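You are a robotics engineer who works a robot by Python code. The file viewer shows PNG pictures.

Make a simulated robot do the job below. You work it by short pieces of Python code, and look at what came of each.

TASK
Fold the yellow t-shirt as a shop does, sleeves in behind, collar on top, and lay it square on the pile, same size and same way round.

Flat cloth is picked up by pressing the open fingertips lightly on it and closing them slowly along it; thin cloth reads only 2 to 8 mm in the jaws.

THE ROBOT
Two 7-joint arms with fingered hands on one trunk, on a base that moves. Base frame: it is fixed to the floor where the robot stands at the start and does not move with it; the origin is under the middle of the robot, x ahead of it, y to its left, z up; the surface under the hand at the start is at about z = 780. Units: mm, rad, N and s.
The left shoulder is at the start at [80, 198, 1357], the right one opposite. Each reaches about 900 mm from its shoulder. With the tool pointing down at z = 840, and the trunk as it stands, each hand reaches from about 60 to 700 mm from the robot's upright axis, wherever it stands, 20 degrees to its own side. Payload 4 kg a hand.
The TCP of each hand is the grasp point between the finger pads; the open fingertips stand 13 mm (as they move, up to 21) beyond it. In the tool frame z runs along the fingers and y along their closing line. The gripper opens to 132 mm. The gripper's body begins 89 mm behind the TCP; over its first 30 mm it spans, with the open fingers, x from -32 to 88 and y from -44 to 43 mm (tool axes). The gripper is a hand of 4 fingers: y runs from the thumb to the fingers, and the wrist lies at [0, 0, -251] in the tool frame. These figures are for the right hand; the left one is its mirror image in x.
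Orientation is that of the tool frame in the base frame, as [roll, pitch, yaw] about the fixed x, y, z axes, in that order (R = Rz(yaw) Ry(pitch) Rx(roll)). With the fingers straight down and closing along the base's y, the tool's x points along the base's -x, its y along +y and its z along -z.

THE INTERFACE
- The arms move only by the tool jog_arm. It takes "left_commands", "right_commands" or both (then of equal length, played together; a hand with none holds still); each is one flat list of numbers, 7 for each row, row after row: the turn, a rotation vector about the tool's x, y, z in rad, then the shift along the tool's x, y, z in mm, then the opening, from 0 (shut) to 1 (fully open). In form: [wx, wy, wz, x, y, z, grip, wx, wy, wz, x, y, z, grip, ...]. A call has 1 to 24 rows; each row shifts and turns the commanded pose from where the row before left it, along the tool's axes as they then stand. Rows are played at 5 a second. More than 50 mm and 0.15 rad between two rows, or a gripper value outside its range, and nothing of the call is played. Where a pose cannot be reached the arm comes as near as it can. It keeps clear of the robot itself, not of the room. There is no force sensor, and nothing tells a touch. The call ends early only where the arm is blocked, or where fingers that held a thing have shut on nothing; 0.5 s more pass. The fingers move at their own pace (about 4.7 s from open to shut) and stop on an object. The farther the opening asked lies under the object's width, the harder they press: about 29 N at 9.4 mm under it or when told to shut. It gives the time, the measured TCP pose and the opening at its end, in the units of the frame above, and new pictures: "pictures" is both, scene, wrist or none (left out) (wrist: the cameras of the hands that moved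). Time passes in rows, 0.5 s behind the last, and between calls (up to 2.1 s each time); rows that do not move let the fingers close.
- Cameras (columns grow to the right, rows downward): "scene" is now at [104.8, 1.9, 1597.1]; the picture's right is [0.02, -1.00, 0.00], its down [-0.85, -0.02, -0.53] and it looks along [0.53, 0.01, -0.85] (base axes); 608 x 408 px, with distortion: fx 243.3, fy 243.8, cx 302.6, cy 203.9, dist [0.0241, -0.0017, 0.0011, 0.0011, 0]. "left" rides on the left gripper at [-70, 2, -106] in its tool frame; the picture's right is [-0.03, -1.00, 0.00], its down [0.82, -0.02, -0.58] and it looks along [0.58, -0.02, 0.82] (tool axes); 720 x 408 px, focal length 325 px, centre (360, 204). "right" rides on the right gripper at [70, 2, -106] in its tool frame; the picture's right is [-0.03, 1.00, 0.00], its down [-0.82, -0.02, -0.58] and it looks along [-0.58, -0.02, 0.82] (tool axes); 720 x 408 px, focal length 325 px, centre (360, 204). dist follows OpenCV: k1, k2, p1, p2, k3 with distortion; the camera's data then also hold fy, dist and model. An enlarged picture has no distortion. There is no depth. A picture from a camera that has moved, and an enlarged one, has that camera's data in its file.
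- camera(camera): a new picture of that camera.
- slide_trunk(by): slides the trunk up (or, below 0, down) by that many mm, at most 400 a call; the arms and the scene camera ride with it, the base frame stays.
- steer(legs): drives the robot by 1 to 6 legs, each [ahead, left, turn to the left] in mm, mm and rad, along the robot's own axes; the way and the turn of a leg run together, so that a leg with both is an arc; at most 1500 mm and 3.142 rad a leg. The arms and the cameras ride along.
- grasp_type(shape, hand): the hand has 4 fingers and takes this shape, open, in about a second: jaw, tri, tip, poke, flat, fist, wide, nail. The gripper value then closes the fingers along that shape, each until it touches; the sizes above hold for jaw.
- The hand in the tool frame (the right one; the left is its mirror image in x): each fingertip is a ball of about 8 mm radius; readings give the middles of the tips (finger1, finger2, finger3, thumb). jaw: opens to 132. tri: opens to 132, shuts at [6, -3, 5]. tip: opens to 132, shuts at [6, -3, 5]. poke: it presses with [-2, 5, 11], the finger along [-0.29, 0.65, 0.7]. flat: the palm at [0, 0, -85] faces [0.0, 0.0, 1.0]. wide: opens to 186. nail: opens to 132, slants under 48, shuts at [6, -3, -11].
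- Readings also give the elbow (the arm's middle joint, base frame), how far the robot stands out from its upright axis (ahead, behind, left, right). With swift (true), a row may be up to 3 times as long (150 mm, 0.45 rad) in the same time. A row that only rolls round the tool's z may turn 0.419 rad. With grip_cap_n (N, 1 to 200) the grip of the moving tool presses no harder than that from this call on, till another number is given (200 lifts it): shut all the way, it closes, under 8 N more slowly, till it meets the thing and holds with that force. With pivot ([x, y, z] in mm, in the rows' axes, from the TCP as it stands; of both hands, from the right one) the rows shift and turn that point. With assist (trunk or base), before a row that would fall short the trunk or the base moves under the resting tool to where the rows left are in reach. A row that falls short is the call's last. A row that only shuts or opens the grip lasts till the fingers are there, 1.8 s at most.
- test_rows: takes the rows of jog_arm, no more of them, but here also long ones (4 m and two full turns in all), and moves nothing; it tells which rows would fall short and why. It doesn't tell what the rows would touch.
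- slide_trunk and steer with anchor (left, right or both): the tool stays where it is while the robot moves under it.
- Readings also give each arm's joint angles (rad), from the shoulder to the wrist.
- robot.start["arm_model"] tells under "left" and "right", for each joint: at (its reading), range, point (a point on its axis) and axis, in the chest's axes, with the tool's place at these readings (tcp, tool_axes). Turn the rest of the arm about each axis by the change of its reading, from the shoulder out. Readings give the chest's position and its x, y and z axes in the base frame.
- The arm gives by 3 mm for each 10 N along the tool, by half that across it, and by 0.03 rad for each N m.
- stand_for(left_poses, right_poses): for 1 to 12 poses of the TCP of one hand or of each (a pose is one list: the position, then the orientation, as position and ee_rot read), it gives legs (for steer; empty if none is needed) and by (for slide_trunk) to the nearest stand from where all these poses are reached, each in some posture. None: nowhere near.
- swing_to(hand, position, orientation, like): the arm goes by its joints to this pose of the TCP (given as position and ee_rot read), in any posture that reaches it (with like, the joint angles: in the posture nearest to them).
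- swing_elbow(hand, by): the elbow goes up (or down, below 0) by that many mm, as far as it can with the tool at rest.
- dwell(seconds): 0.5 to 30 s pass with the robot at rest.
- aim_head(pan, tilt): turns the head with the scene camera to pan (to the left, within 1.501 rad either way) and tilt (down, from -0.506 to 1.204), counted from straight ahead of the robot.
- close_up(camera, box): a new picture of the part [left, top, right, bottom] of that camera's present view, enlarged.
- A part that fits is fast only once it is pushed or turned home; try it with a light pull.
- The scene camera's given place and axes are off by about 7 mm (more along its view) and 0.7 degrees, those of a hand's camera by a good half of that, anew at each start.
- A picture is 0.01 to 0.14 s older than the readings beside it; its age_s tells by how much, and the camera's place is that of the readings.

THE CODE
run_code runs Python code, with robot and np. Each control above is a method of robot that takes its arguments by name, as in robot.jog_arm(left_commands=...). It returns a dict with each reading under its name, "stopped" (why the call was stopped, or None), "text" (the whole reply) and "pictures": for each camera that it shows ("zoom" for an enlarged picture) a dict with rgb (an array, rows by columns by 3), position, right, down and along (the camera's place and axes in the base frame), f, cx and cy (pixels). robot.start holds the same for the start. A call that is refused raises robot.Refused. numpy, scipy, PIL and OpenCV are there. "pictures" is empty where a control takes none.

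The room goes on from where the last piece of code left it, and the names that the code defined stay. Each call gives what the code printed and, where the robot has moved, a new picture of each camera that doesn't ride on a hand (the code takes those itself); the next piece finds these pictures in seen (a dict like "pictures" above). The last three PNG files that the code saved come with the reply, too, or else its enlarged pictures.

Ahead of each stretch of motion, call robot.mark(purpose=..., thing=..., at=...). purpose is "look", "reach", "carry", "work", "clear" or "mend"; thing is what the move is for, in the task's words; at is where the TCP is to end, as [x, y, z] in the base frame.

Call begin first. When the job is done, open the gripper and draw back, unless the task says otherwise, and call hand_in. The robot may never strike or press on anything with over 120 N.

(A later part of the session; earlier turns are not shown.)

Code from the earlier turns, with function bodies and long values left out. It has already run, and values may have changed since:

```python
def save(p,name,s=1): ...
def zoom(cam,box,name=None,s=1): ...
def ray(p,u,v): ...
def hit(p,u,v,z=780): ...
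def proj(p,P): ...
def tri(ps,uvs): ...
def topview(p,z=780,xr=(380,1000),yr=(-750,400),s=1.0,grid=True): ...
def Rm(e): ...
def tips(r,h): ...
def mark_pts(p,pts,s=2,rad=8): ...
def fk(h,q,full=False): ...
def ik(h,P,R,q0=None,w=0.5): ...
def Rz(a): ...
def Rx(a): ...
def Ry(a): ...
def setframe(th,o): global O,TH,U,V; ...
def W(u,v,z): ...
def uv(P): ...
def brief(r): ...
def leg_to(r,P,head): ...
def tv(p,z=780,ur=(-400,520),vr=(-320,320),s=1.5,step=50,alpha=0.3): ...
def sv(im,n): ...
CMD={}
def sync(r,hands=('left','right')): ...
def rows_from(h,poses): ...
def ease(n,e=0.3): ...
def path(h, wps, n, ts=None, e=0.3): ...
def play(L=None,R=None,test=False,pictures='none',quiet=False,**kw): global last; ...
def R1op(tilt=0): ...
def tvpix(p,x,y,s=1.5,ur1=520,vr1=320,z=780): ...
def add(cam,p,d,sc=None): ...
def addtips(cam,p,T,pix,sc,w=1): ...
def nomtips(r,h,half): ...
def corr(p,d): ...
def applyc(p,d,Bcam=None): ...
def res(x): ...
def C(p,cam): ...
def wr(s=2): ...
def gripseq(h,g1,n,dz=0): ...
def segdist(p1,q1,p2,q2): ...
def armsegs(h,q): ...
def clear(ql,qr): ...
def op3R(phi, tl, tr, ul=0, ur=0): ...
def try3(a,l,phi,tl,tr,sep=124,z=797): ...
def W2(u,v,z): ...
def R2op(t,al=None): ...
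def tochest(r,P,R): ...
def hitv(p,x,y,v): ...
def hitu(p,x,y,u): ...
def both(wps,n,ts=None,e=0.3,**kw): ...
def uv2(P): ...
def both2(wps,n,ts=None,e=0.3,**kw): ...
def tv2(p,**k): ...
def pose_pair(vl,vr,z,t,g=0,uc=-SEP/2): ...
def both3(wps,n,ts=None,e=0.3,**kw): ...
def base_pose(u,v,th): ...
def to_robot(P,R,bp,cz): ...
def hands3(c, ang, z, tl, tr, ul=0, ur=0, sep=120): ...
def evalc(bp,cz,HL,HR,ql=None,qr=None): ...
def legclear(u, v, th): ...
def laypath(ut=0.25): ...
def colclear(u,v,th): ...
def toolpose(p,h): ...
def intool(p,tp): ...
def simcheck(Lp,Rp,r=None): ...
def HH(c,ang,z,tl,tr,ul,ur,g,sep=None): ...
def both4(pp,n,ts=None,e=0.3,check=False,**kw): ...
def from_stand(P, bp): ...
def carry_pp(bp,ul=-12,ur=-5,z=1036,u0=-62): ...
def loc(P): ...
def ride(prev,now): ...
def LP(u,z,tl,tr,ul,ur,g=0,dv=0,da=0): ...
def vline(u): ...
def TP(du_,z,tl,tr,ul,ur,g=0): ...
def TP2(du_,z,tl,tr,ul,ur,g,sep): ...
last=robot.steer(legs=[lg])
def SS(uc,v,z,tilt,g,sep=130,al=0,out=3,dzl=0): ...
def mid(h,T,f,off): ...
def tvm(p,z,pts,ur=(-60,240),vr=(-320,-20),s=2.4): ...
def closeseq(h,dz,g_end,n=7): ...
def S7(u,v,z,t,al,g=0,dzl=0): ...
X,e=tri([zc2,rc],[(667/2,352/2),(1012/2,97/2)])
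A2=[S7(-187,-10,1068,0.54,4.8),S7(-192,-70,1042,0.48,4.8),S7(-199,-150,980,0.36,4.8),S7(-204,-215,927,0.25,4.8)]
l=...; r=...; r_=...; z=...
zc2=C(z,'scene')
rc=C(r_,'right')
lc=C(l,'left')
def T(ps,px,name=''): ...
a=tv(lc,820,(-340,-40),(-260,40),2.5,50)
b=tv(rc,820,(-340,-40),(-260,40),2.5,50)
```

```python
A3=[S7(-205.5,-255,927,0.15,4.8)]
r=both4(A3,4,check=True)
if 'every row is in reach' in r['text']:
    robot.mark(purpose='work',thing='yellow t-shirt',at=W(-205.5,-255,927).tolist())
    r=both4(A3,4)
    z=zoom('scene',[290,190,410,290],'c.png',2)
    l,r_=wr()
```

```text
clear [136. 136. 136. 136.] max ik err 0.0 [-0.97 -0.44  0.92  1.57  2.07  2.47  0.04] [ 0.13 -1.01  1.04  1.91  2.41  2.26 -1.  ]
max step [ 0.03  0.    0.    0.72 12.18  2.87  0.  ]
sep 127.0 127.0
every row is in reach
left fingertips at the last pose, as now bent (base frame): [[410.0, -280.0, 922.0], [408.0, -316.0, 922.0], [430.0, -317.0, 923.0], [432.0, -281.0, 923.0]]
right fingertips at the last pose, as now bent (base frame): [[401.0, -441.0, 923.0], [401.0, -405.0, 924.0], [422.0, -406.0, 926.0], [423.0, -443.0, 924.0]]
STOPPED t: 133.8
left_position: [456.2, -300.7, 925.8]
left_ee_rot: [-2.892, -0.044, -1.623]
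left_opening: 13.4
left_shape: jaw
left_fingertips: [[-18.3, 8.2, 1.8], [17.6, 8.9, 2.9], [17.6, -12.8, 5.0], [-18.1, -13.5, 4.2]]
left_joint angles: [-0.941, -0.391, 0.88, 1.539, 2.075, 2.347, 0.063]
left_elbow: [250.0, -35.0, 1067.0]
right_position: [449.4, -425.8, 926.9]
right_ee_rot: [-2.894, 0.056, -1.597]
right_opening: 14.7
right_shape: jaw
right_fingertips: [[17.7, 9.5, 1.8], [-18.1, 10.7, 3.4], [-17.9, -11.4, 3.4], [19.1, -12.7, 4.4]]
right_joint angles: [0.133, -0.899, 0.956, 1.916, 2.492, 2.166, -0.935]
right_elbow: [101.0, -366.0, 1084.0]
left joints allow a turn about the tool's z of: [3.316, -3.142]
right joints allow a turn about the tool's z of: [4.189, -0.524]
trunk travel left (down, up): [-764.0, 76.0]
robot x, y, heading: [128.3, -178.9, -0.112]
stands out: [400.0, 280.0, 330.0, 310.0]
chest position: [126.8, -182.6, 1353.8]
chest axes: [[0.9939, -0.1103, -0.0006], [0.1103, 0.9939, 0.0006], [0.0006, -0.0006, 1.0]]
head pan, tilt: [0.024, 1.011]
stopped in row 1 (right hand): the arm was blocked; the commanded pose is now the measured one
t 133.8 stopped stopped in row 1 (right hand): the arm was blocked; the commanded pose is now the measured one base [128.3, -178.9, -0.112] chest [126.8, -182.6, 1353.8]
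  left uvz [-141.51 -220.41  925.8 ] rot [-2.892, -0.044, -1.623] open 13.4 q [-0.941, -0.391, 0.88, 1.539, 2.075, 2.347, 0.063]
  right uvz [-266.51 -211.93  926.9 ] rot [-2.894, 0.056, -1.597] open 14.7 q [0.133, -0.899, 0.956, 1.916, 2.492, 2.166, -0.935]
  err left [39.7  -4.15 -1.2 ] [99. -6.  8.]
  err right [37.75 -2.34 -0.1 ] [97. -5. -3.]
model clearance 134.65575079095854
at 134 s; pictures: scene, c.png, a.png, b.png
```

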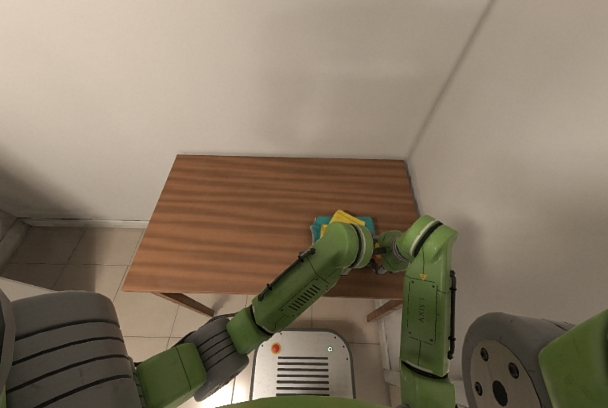

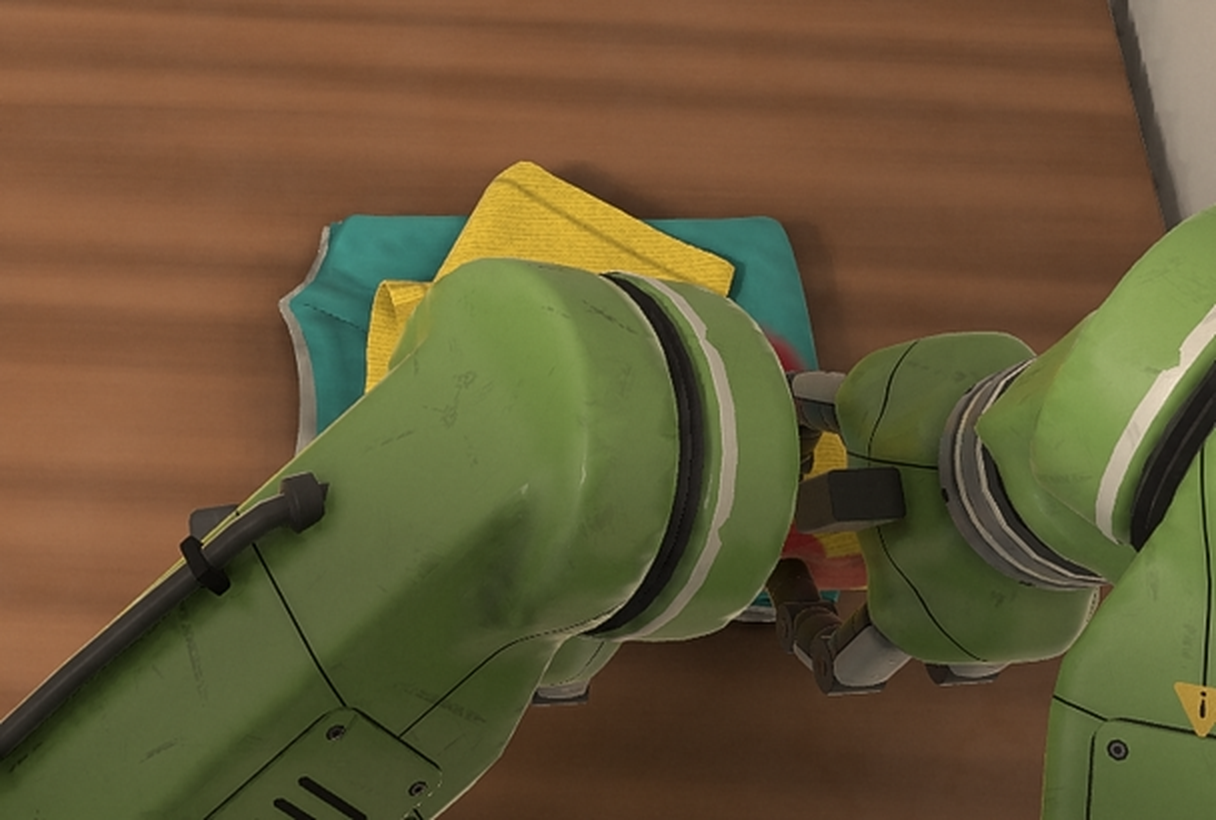

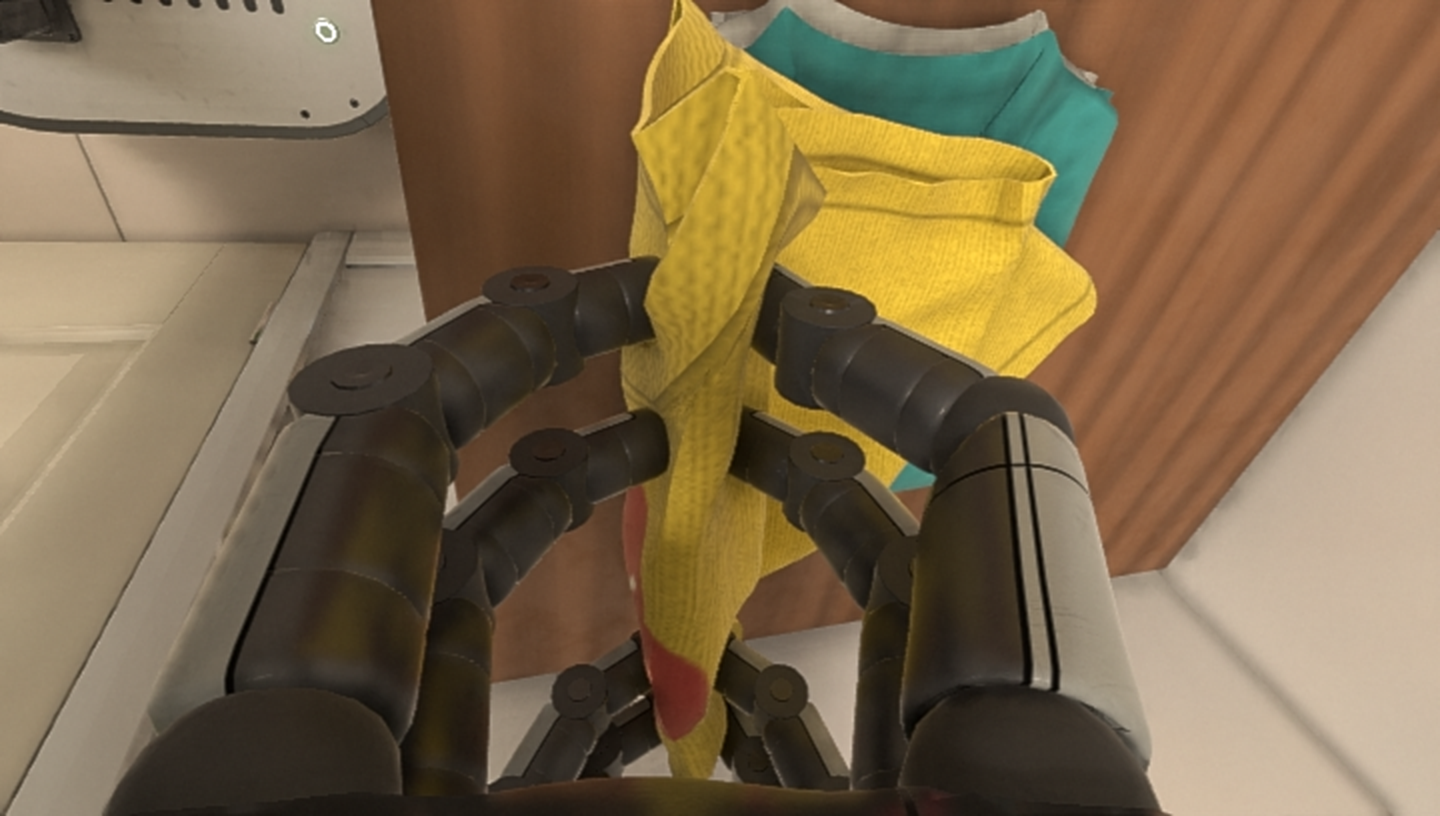

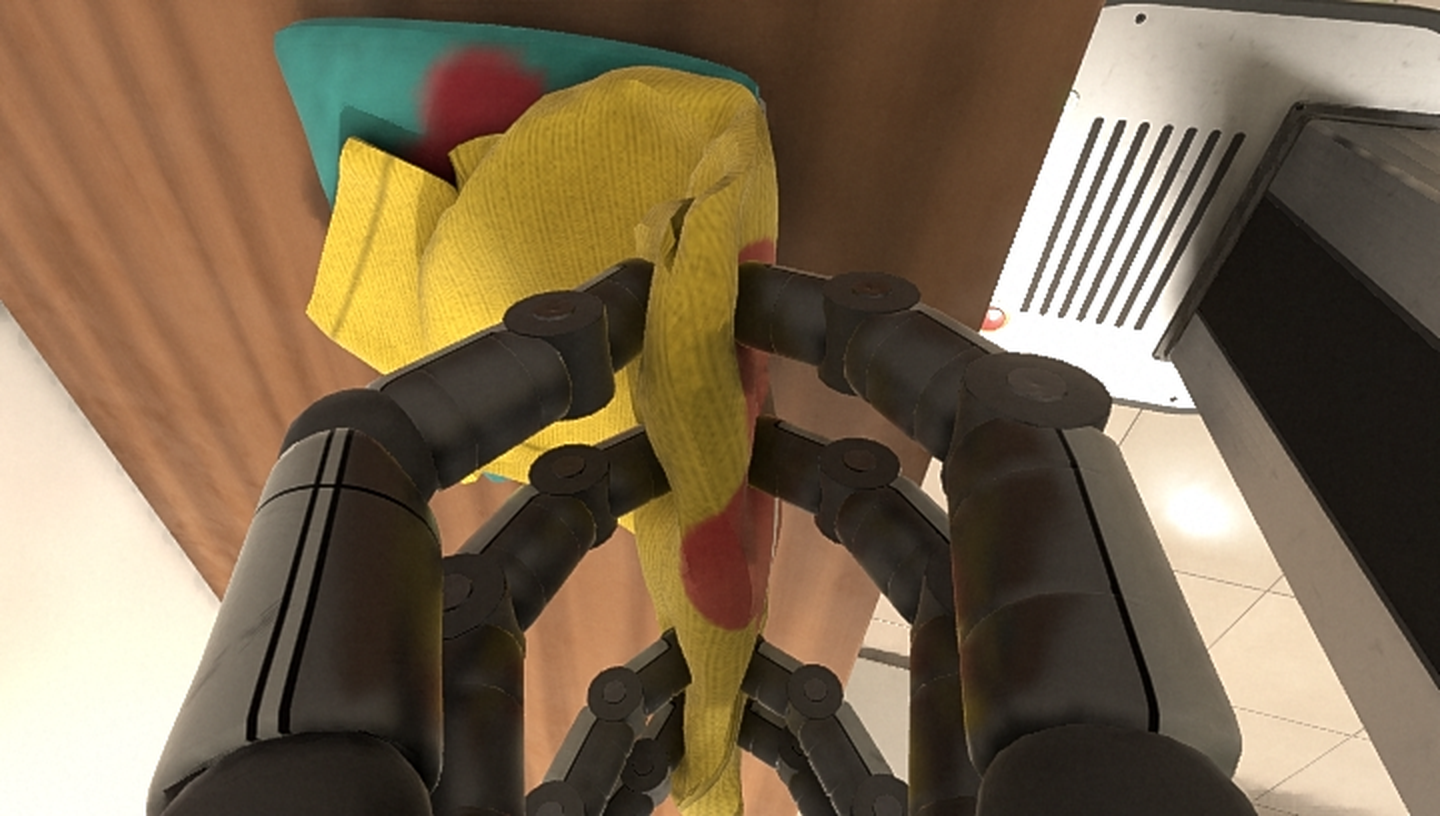

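```python
sync(last); print(CMD['left'][2],CMD['right'][2])
robot.mark(purpose='work',thing='yellow t-shirt',at=W(-205.5,-256,927).tolist())
prev=last
last=robot.steer(legs=[[-40,-1,0]])
brief(last); ride(prev,last)
z=zoom('scene',[290,175,410,275],'c.png',2)
l,r_=wr()
```

```text
0.0 0.0
t 136.1 stopped None base [87.4, -173.7, -0.109] chest [82.3, -178.2, 1351.5]
  left uvz [-142.72 -263.98  926.9 ] rot [-2.889, -0.044, -1.623] open 13.4 q [-0.942, -0.393, 0.887, 1.539, 2.068, 2.356, 0.056]
  right uvz [-267.63 -255.62  928.  ] rot [-2.89, 0.056, -1.595] open 14.7 q [0.133, -0.894, 0.951, 1.927, 2.484, 2.183, -0.946]
left [-2.86 -2.08  1.1 ]
right [-3.34 -1.96  1.1 ]
at 136 s; pictures: scene, c.png, a.png, b.png
```

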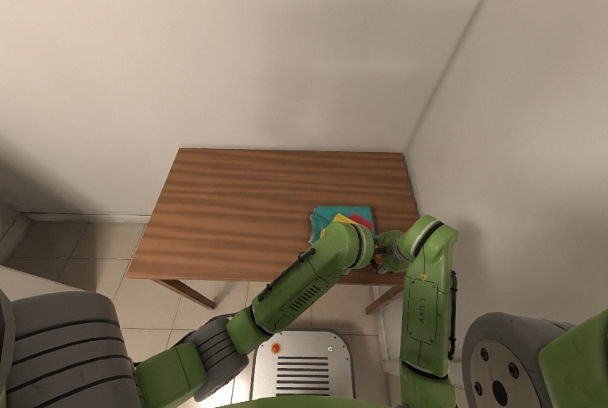

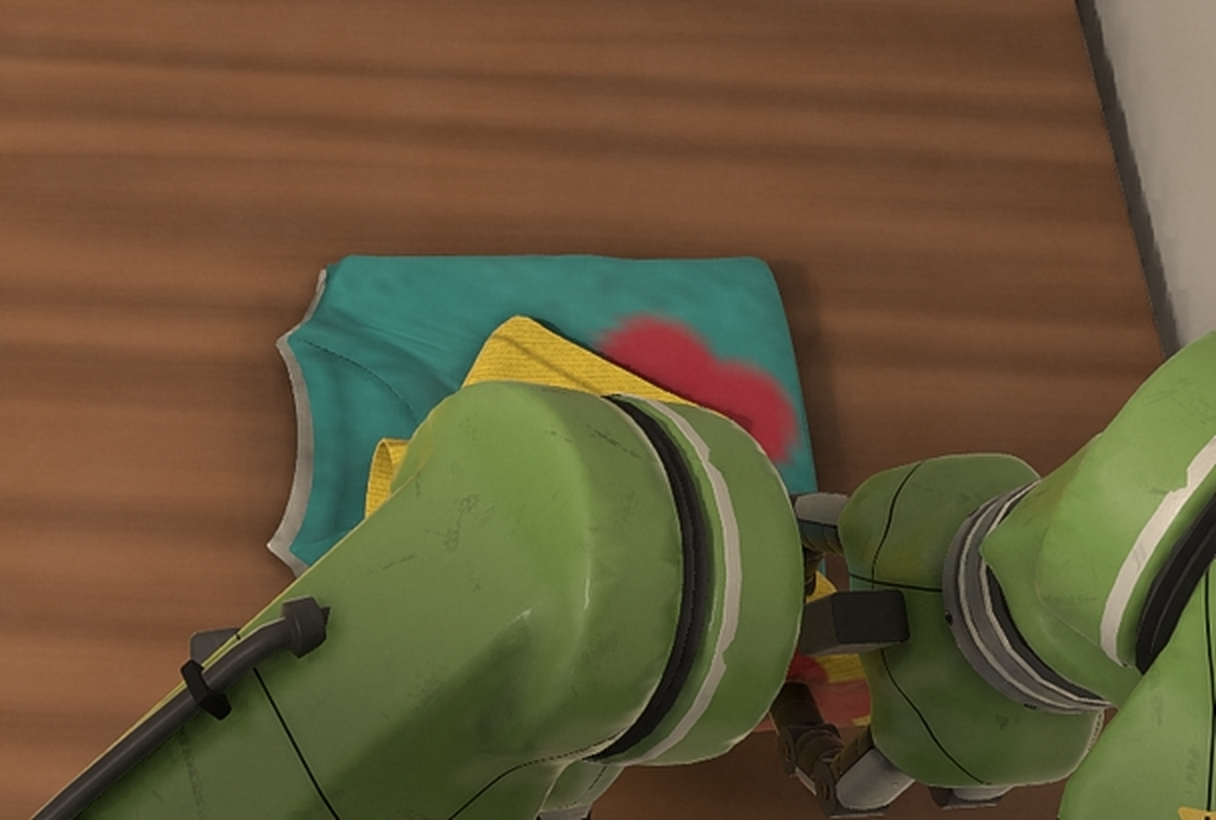

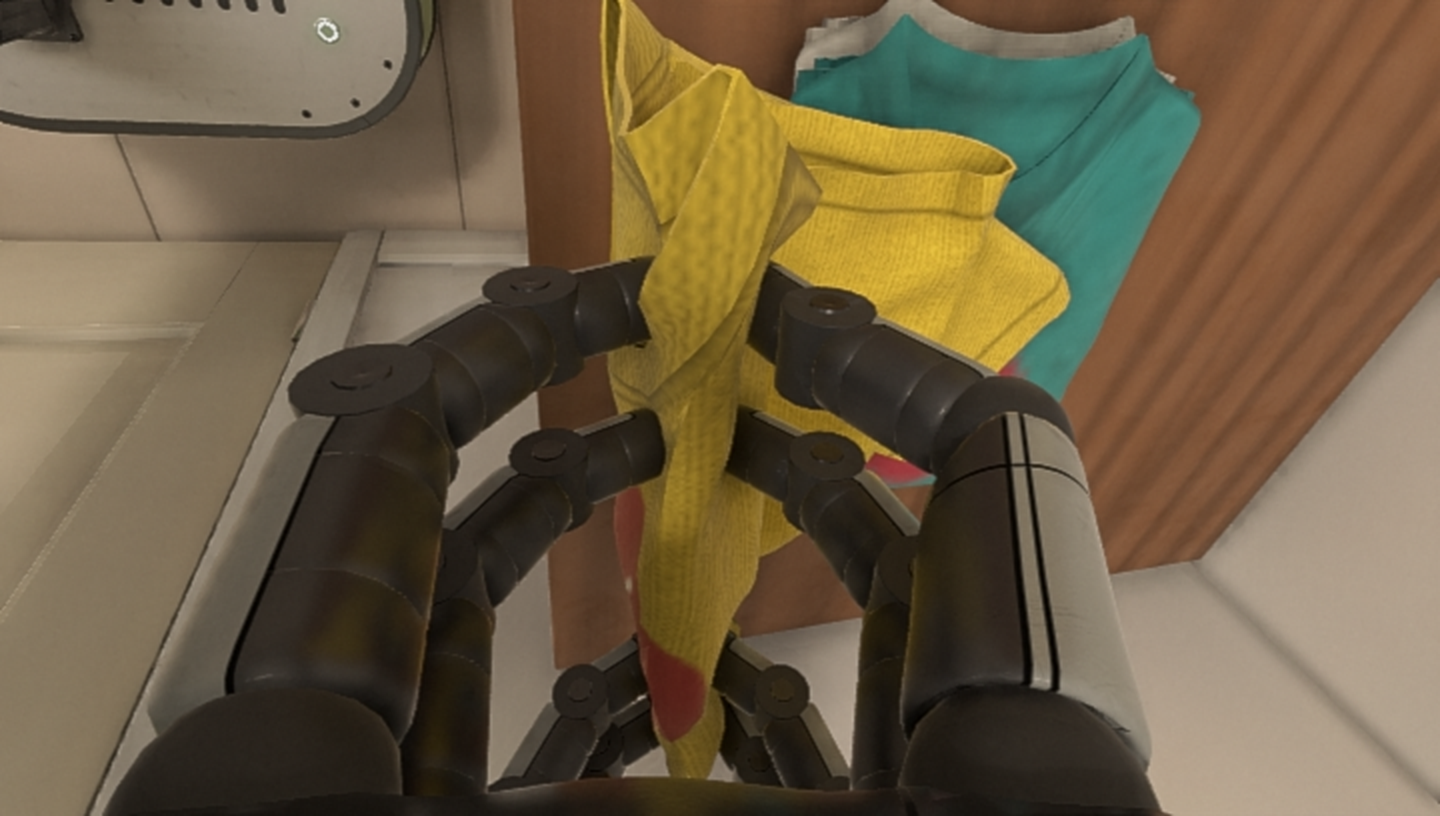

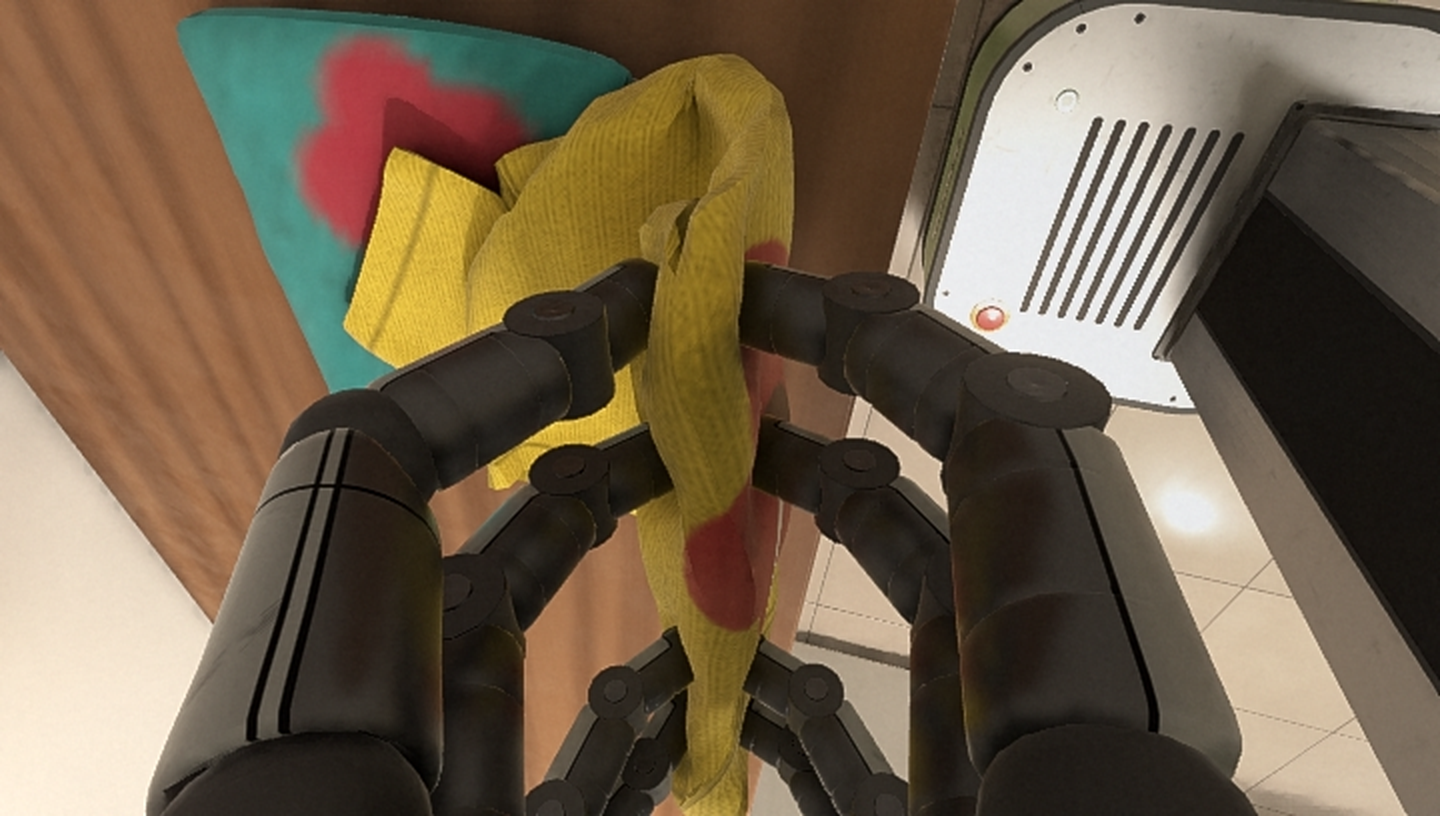

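```python
zc2=C(z,'scene'); rc=C(r_,'right'); lc=C(l,'left')
T([zc2,rc,lc],[(519,317),(344,325),(1069,295)],'tip')
T([zc2,lc],[(381,441),(1015,165)],'hem corner')
T([zc2,lc],[(288,336),(1147,35)],'teal far collar tip')
for nm,px in [('cuff',(393,148)),('armpit',(503,200)),('seam fold',(495,160)),('a',(565,135)),('b',(600,97)),('c',(720,55)),('d',(785,100))]:
    print(nm,[uv(hit(rc,px[0]/2,px[1]/2,zz)).round() for zz in (818,833,850)])
print('pile far right corner',uv(hit(rc,180/2,20/2,810)),uv(hit(zc2,768/2,260/2,810)))
print('pile far edge',[uv(hit(zc2,x/2,257/2,810)).round() for x in (350,550,750)])
a=tv(lc,815,(-340,-40),(-290,10),2.5,50); b=tv(rc,815,(-340,-40),(-290,10),2.5,50)
sv(np.hstack([a,b]),'a.png')
```

```text
tip [-182.02  -63.73  824.55] [(np.float64(-1.3), np.float64(-0.4)), (np.float64(0.7), np.float64(-0.4)), (np.float64(0.0), np.float64(1.2))]
hem corner [-119.85 -136.25  846.78] [(np.float64(-0.3), np.float64(-0.2)), (np.float64(-0.4), np.float64(0.4))]
teal far collar tip [-82.52 -67.18 808.32] [(np.float64(-0.3), np.float64(-0.0)), (np.float64(-0.2), np.float64(0.4))]
cuff [array([-263., -106.,  818.]), array([-269., -118.,  833.]), array([-276., -132.,  850.])]
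armpit [array([-250., -148.,  818.]), array([-257., -157.,  833.]), array([-265., -167.,  850.])]
seam fold [array([-265., -147.,  818.]), array([-270., -156.,  833.]), array([-277., -167.,  850.])]
a [array([-277., -175.,  818.]), array([-282., -182.,  833.]), array([-288., -190.,  850.])]
b [array([-291., -188.,  818.]), array([-295., -195.,  833.]), array([-299., -202.,  850.])]
c [array([-307., -227.,  818.]), array([-310., -231.,  833.]), array([-313., -235.,  850.])]
d [array([-297., -248.,  818.]), array([-301., -250.,  833.]), array([-305., -253.,  850.])]
pile far right corner [-294.88  -22.56  810.  ] [-299.84  -23.17  810.  ]
pile far edge [array([-111.,  -27.,  810.]), array([-201.,  -24.,  810.]), array([-292.,  -22.,  810.])]
at 136 s; pictures: a.png
```

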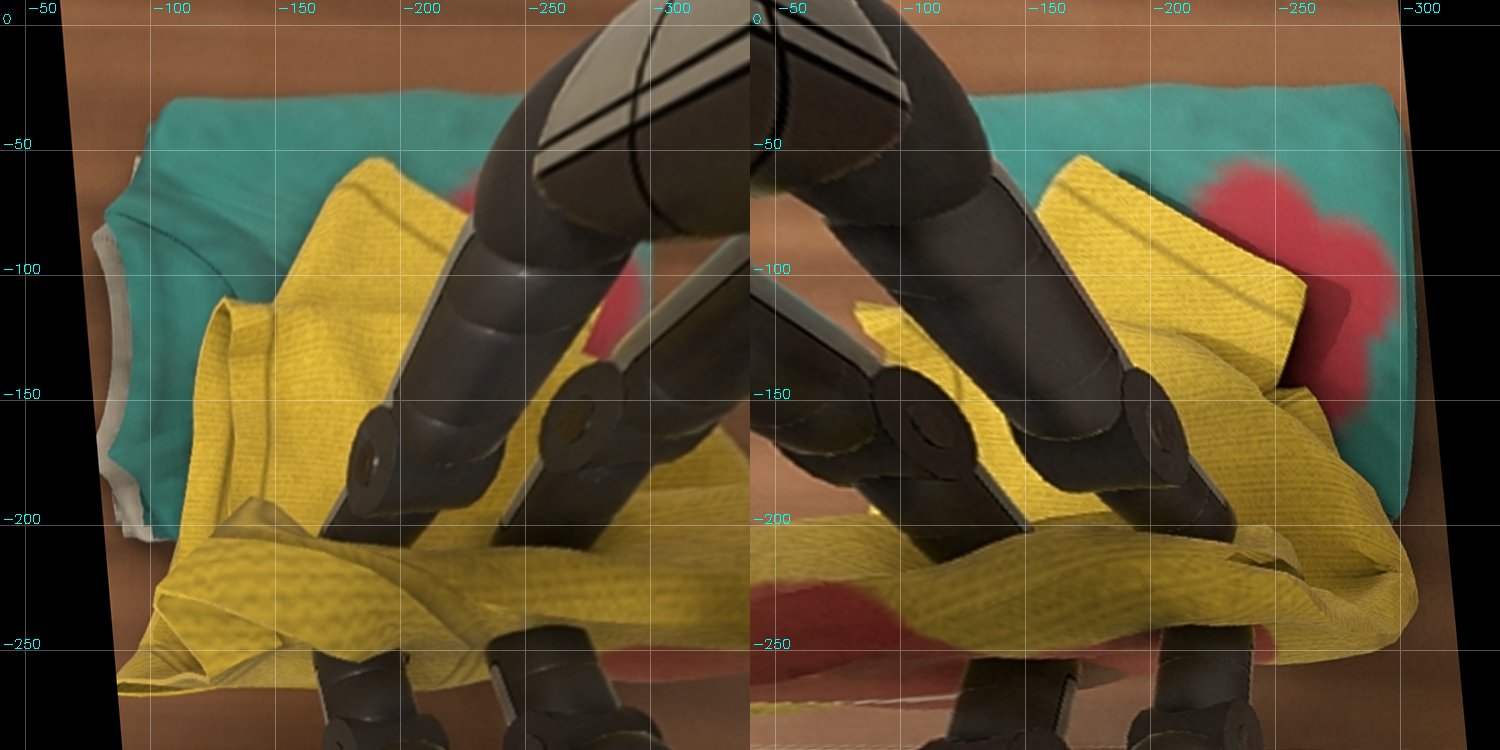

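```python
sync(last)
A4=[S7(-205.5,-207,930,0.15,3.0,dzl=3)]
r=both4(A4,5,check=True)
if 'every row is in reach' in r['text']:
    robot.mark(purpose='work',thing='yellow t-shirt',at=W(-205.5,-207,930).tolist())
    r=both4(A4,5)
    z=zoom('scene',[290,175,410,275],'c.png',2)
    l,r_=wr()
```

```text
clear [135. 135. 136. 136. 136.] max ik err 0.0 [-0.77 -0.23  0.9   1.35  2.16  2.4  -0.13] [ 0.09 -0.68  1.08  1.6   2.32  2.37 -1.  ]
max step [ 0.03  0.    0.01  1.52 13.38  2.85  0.  ]
sep 125.41642749133614 127.03542812932152
every row is in reach
left fingertips at the last pose, as now bent (base frame): [[463.0, -285.0, 926.0], [459.0, -321.0, 927.0], [480.0, -323.0, 928.0], [485.0, -287.0, 927.0]]
right fingertips at the last pose, as now bent (base frame): [[451.0, -447.0, 923.0], [451.0, -411.0, 923.0], [473.0, -413.0, 925.0], [473.0, -450.0, 924.0]]
t 137.6 stopped None base [87.6, -173.7, -0.109] chest [87.4, -179.1, 1351.4]
  left uvz [-142.14 -207.43  930.1 ] rot [-2.997, -0.049, -1.644] open 13.2 q [-0.77, -0.229, 0.901, 1.349, 2.15, 2.409, -0.133]
  right uvz [-268.62 -200.39  927.5 ] rot [-2.993, 0.051, -1.63] open 14.7 q [0.087, -0.686, 1.079, 1.614, 2.323, 2.372, -0.998]
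  err left [ 2.86 -0.4  -1.4 ] [-5. -3. -4.]
  err right [ 3.3  -0.11 -1.  ] [-2.  0. -3.]
model clearance 135.60849506273476
at 138 s; pictures: scene, c.png, a.png, b.png
```

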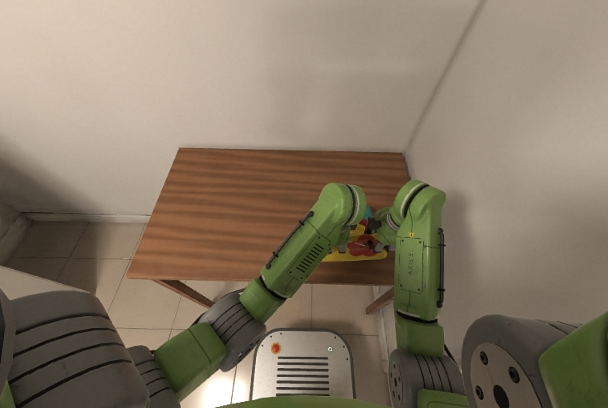

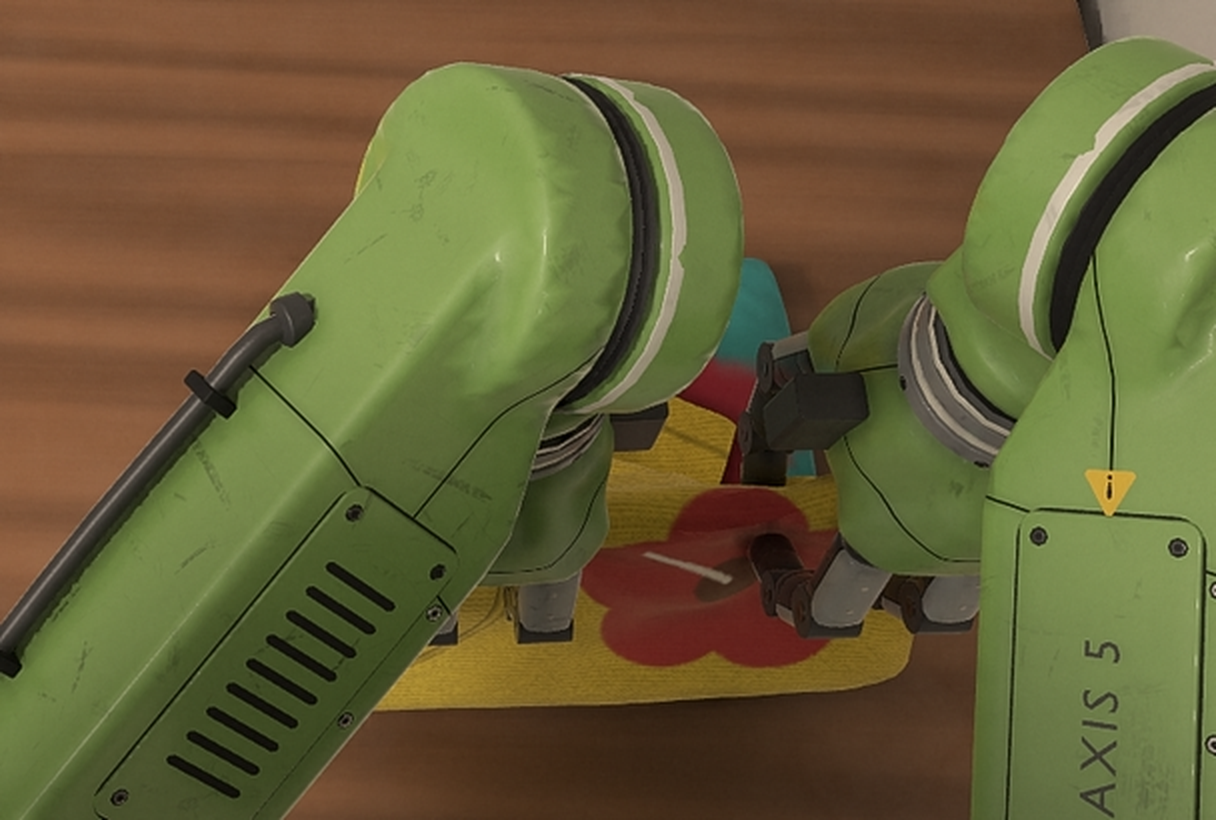

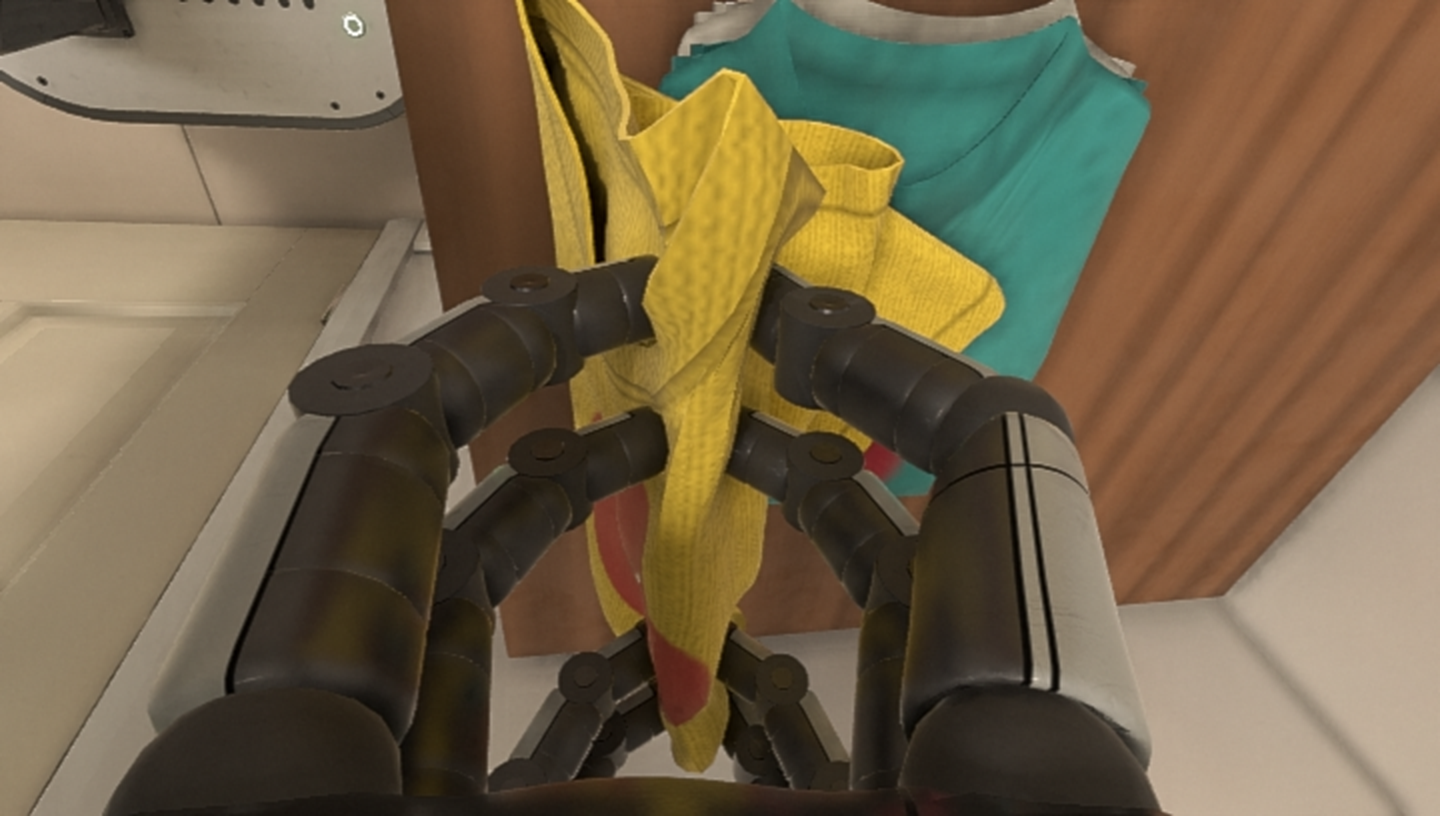

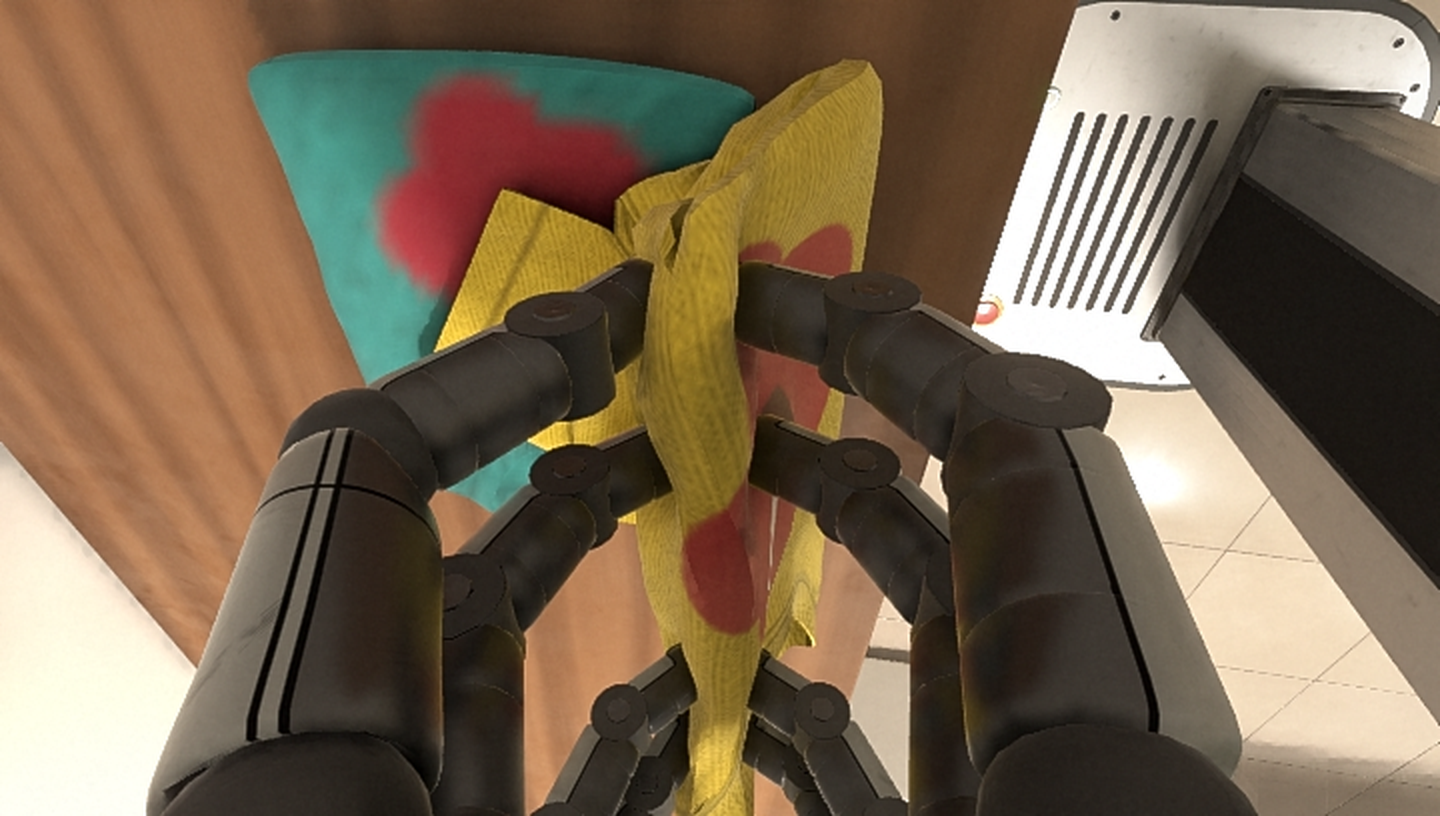

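```python
zc2=C(z,'scene'); rc=C(r_,'right'); lc=C(l,'left')
print('tip',uv(hit(lc,1005/2,300/2,824.5)),'hem corner',uv(hit(lc,903/2,160/2,846.5)))
T([zc2,rc],[(735,425),(503,189)],'cuff')
T([zc2,rc],[(905,668),(868,62)],'fold corner')
for px in [(380,711),(600,704),(800,693),(880,680)]:
    print([uv(hit(zc2,px[0]/2,px[1]/2,zz)).round() for zz in (820,840)])
print(tips(last,'left'),[uv(x) for x in tips(last,'left')],[uv(x) for x in tips(last,'right')])
```

```text
tip [-179.58  -63.56  824.5 ] hem corner [-119.87 -132.58  846.5 ]
cuff [-269.1  -116.07  832.14] [(np.float64(0.0), np.float64(0.4)), (np.float64(-0.5), np.float64(0.0))]
fold corner [-317.02 -225.98  851.21] [(np.float64(-0.6), np.float64(-0.6)), (np.float64(1.2), np.float64(-0.9))]
[array([-120., -238.,  820.]), array([-118., -245.,  840.])]
[array([-206., -233.,  820.]), array([-202., -240.,  840.])]
[array([-285., -227.,  820.]), array([-279., -233.,  840.])]
[array([-318., -220.,  820.]), array([-311., -227.,  840.])]
[[ 462.49 -284.24  926.24]
 [ 458.22 -319.73  926.94]
 [ 481.05 -321.56  927.86]
 [ 483.8  -286.16  927.16]] [array([-124.41, -216.17,  926.24]), array([-160.16, -216.09,  926.94]), array([-159.19, -193.2 ,  927.86]), array([-123.72, -194.78,  927.16])] [array([-286.67, -208.4 ,  923.42]), array([-250.43, -211.37,  923.14]), array([-249.95, -189.76,  926.74]), array([-286.7 , -186.02,  924.06])]
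at 138 s; pictures: none, as the robot has not moved
```

```python
A5=[S7(-205,-160,920,0.2,0.5,dzl=3),S7(-204.5,-120,885,0.3,-2,dzl=1)]
r=both4(A5,7,check=True)
if 'every row is in reach' in r['text']:
    robot.mark(purpose='work',thing='yellow t-shirt',at=W(-204.5,-120,885).tolist())
    r=both4(A5,7)
    z=zoom('scene',[290,175,410,275],'c.png',2)
    l,r_=wr()
```

```text
clear [136. 136. 136. 136. 136. 136. 136.] max ik err 0.0 [-0.67 -0.04  0.66  1.26  2.37  1.95 -0.04] [ 0.06 -0.44  0.82  1.53  2.55  1.97 -0.66]
max step [ 0.04  0.    0.02  1.19 17.21 16.2   0.  ]
sep 127.00393694685211 127.03818542969825
every row is in reach
left fingertips at the last pose, as now bent (base frame): [[557.0, -295.0, 879.0], [549.0, -330.0, 879.0], [571.0, -334.0, 883.0], [578.0, -298.0, 883.0]]
right fingertips at the last pose, as now bent (base frame): [[531.0, -456.0, 877.0], [535.0, -420.0, 876.0], [555.0, -423.0, 883.0], [552.0, -460.0, 882.0]]
t 140.4 stopped None base [87.6, -173.7, -0.109] chest [87.8, -179.1, 1351.4]
  left uvz [-140.95 -114.79  884.2 ] rot [-2.847, -0.051, -1.738] open 13.2 q [-0.667, -0.024, 0.641, 1.262, 2.374, 1.958, -0.045]
  right uvz [-268.61 -118.99  882.8 ] rot [-2.847, 0.054, -1.714] open 14.7 q [0.066, -0.417, 0.798, 1.532, 2.552, 1.979, -0.663]
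  err left [ 2.98 -0.28 -1.3 ] [-6. -1. -5.]
  err right [ 3.13 -1.04 -1.7 ] [-6. -3.  3.]
model clearance 136.81740279083525
at 140 s; pictures: scene, c.png, a.png, b.png
```

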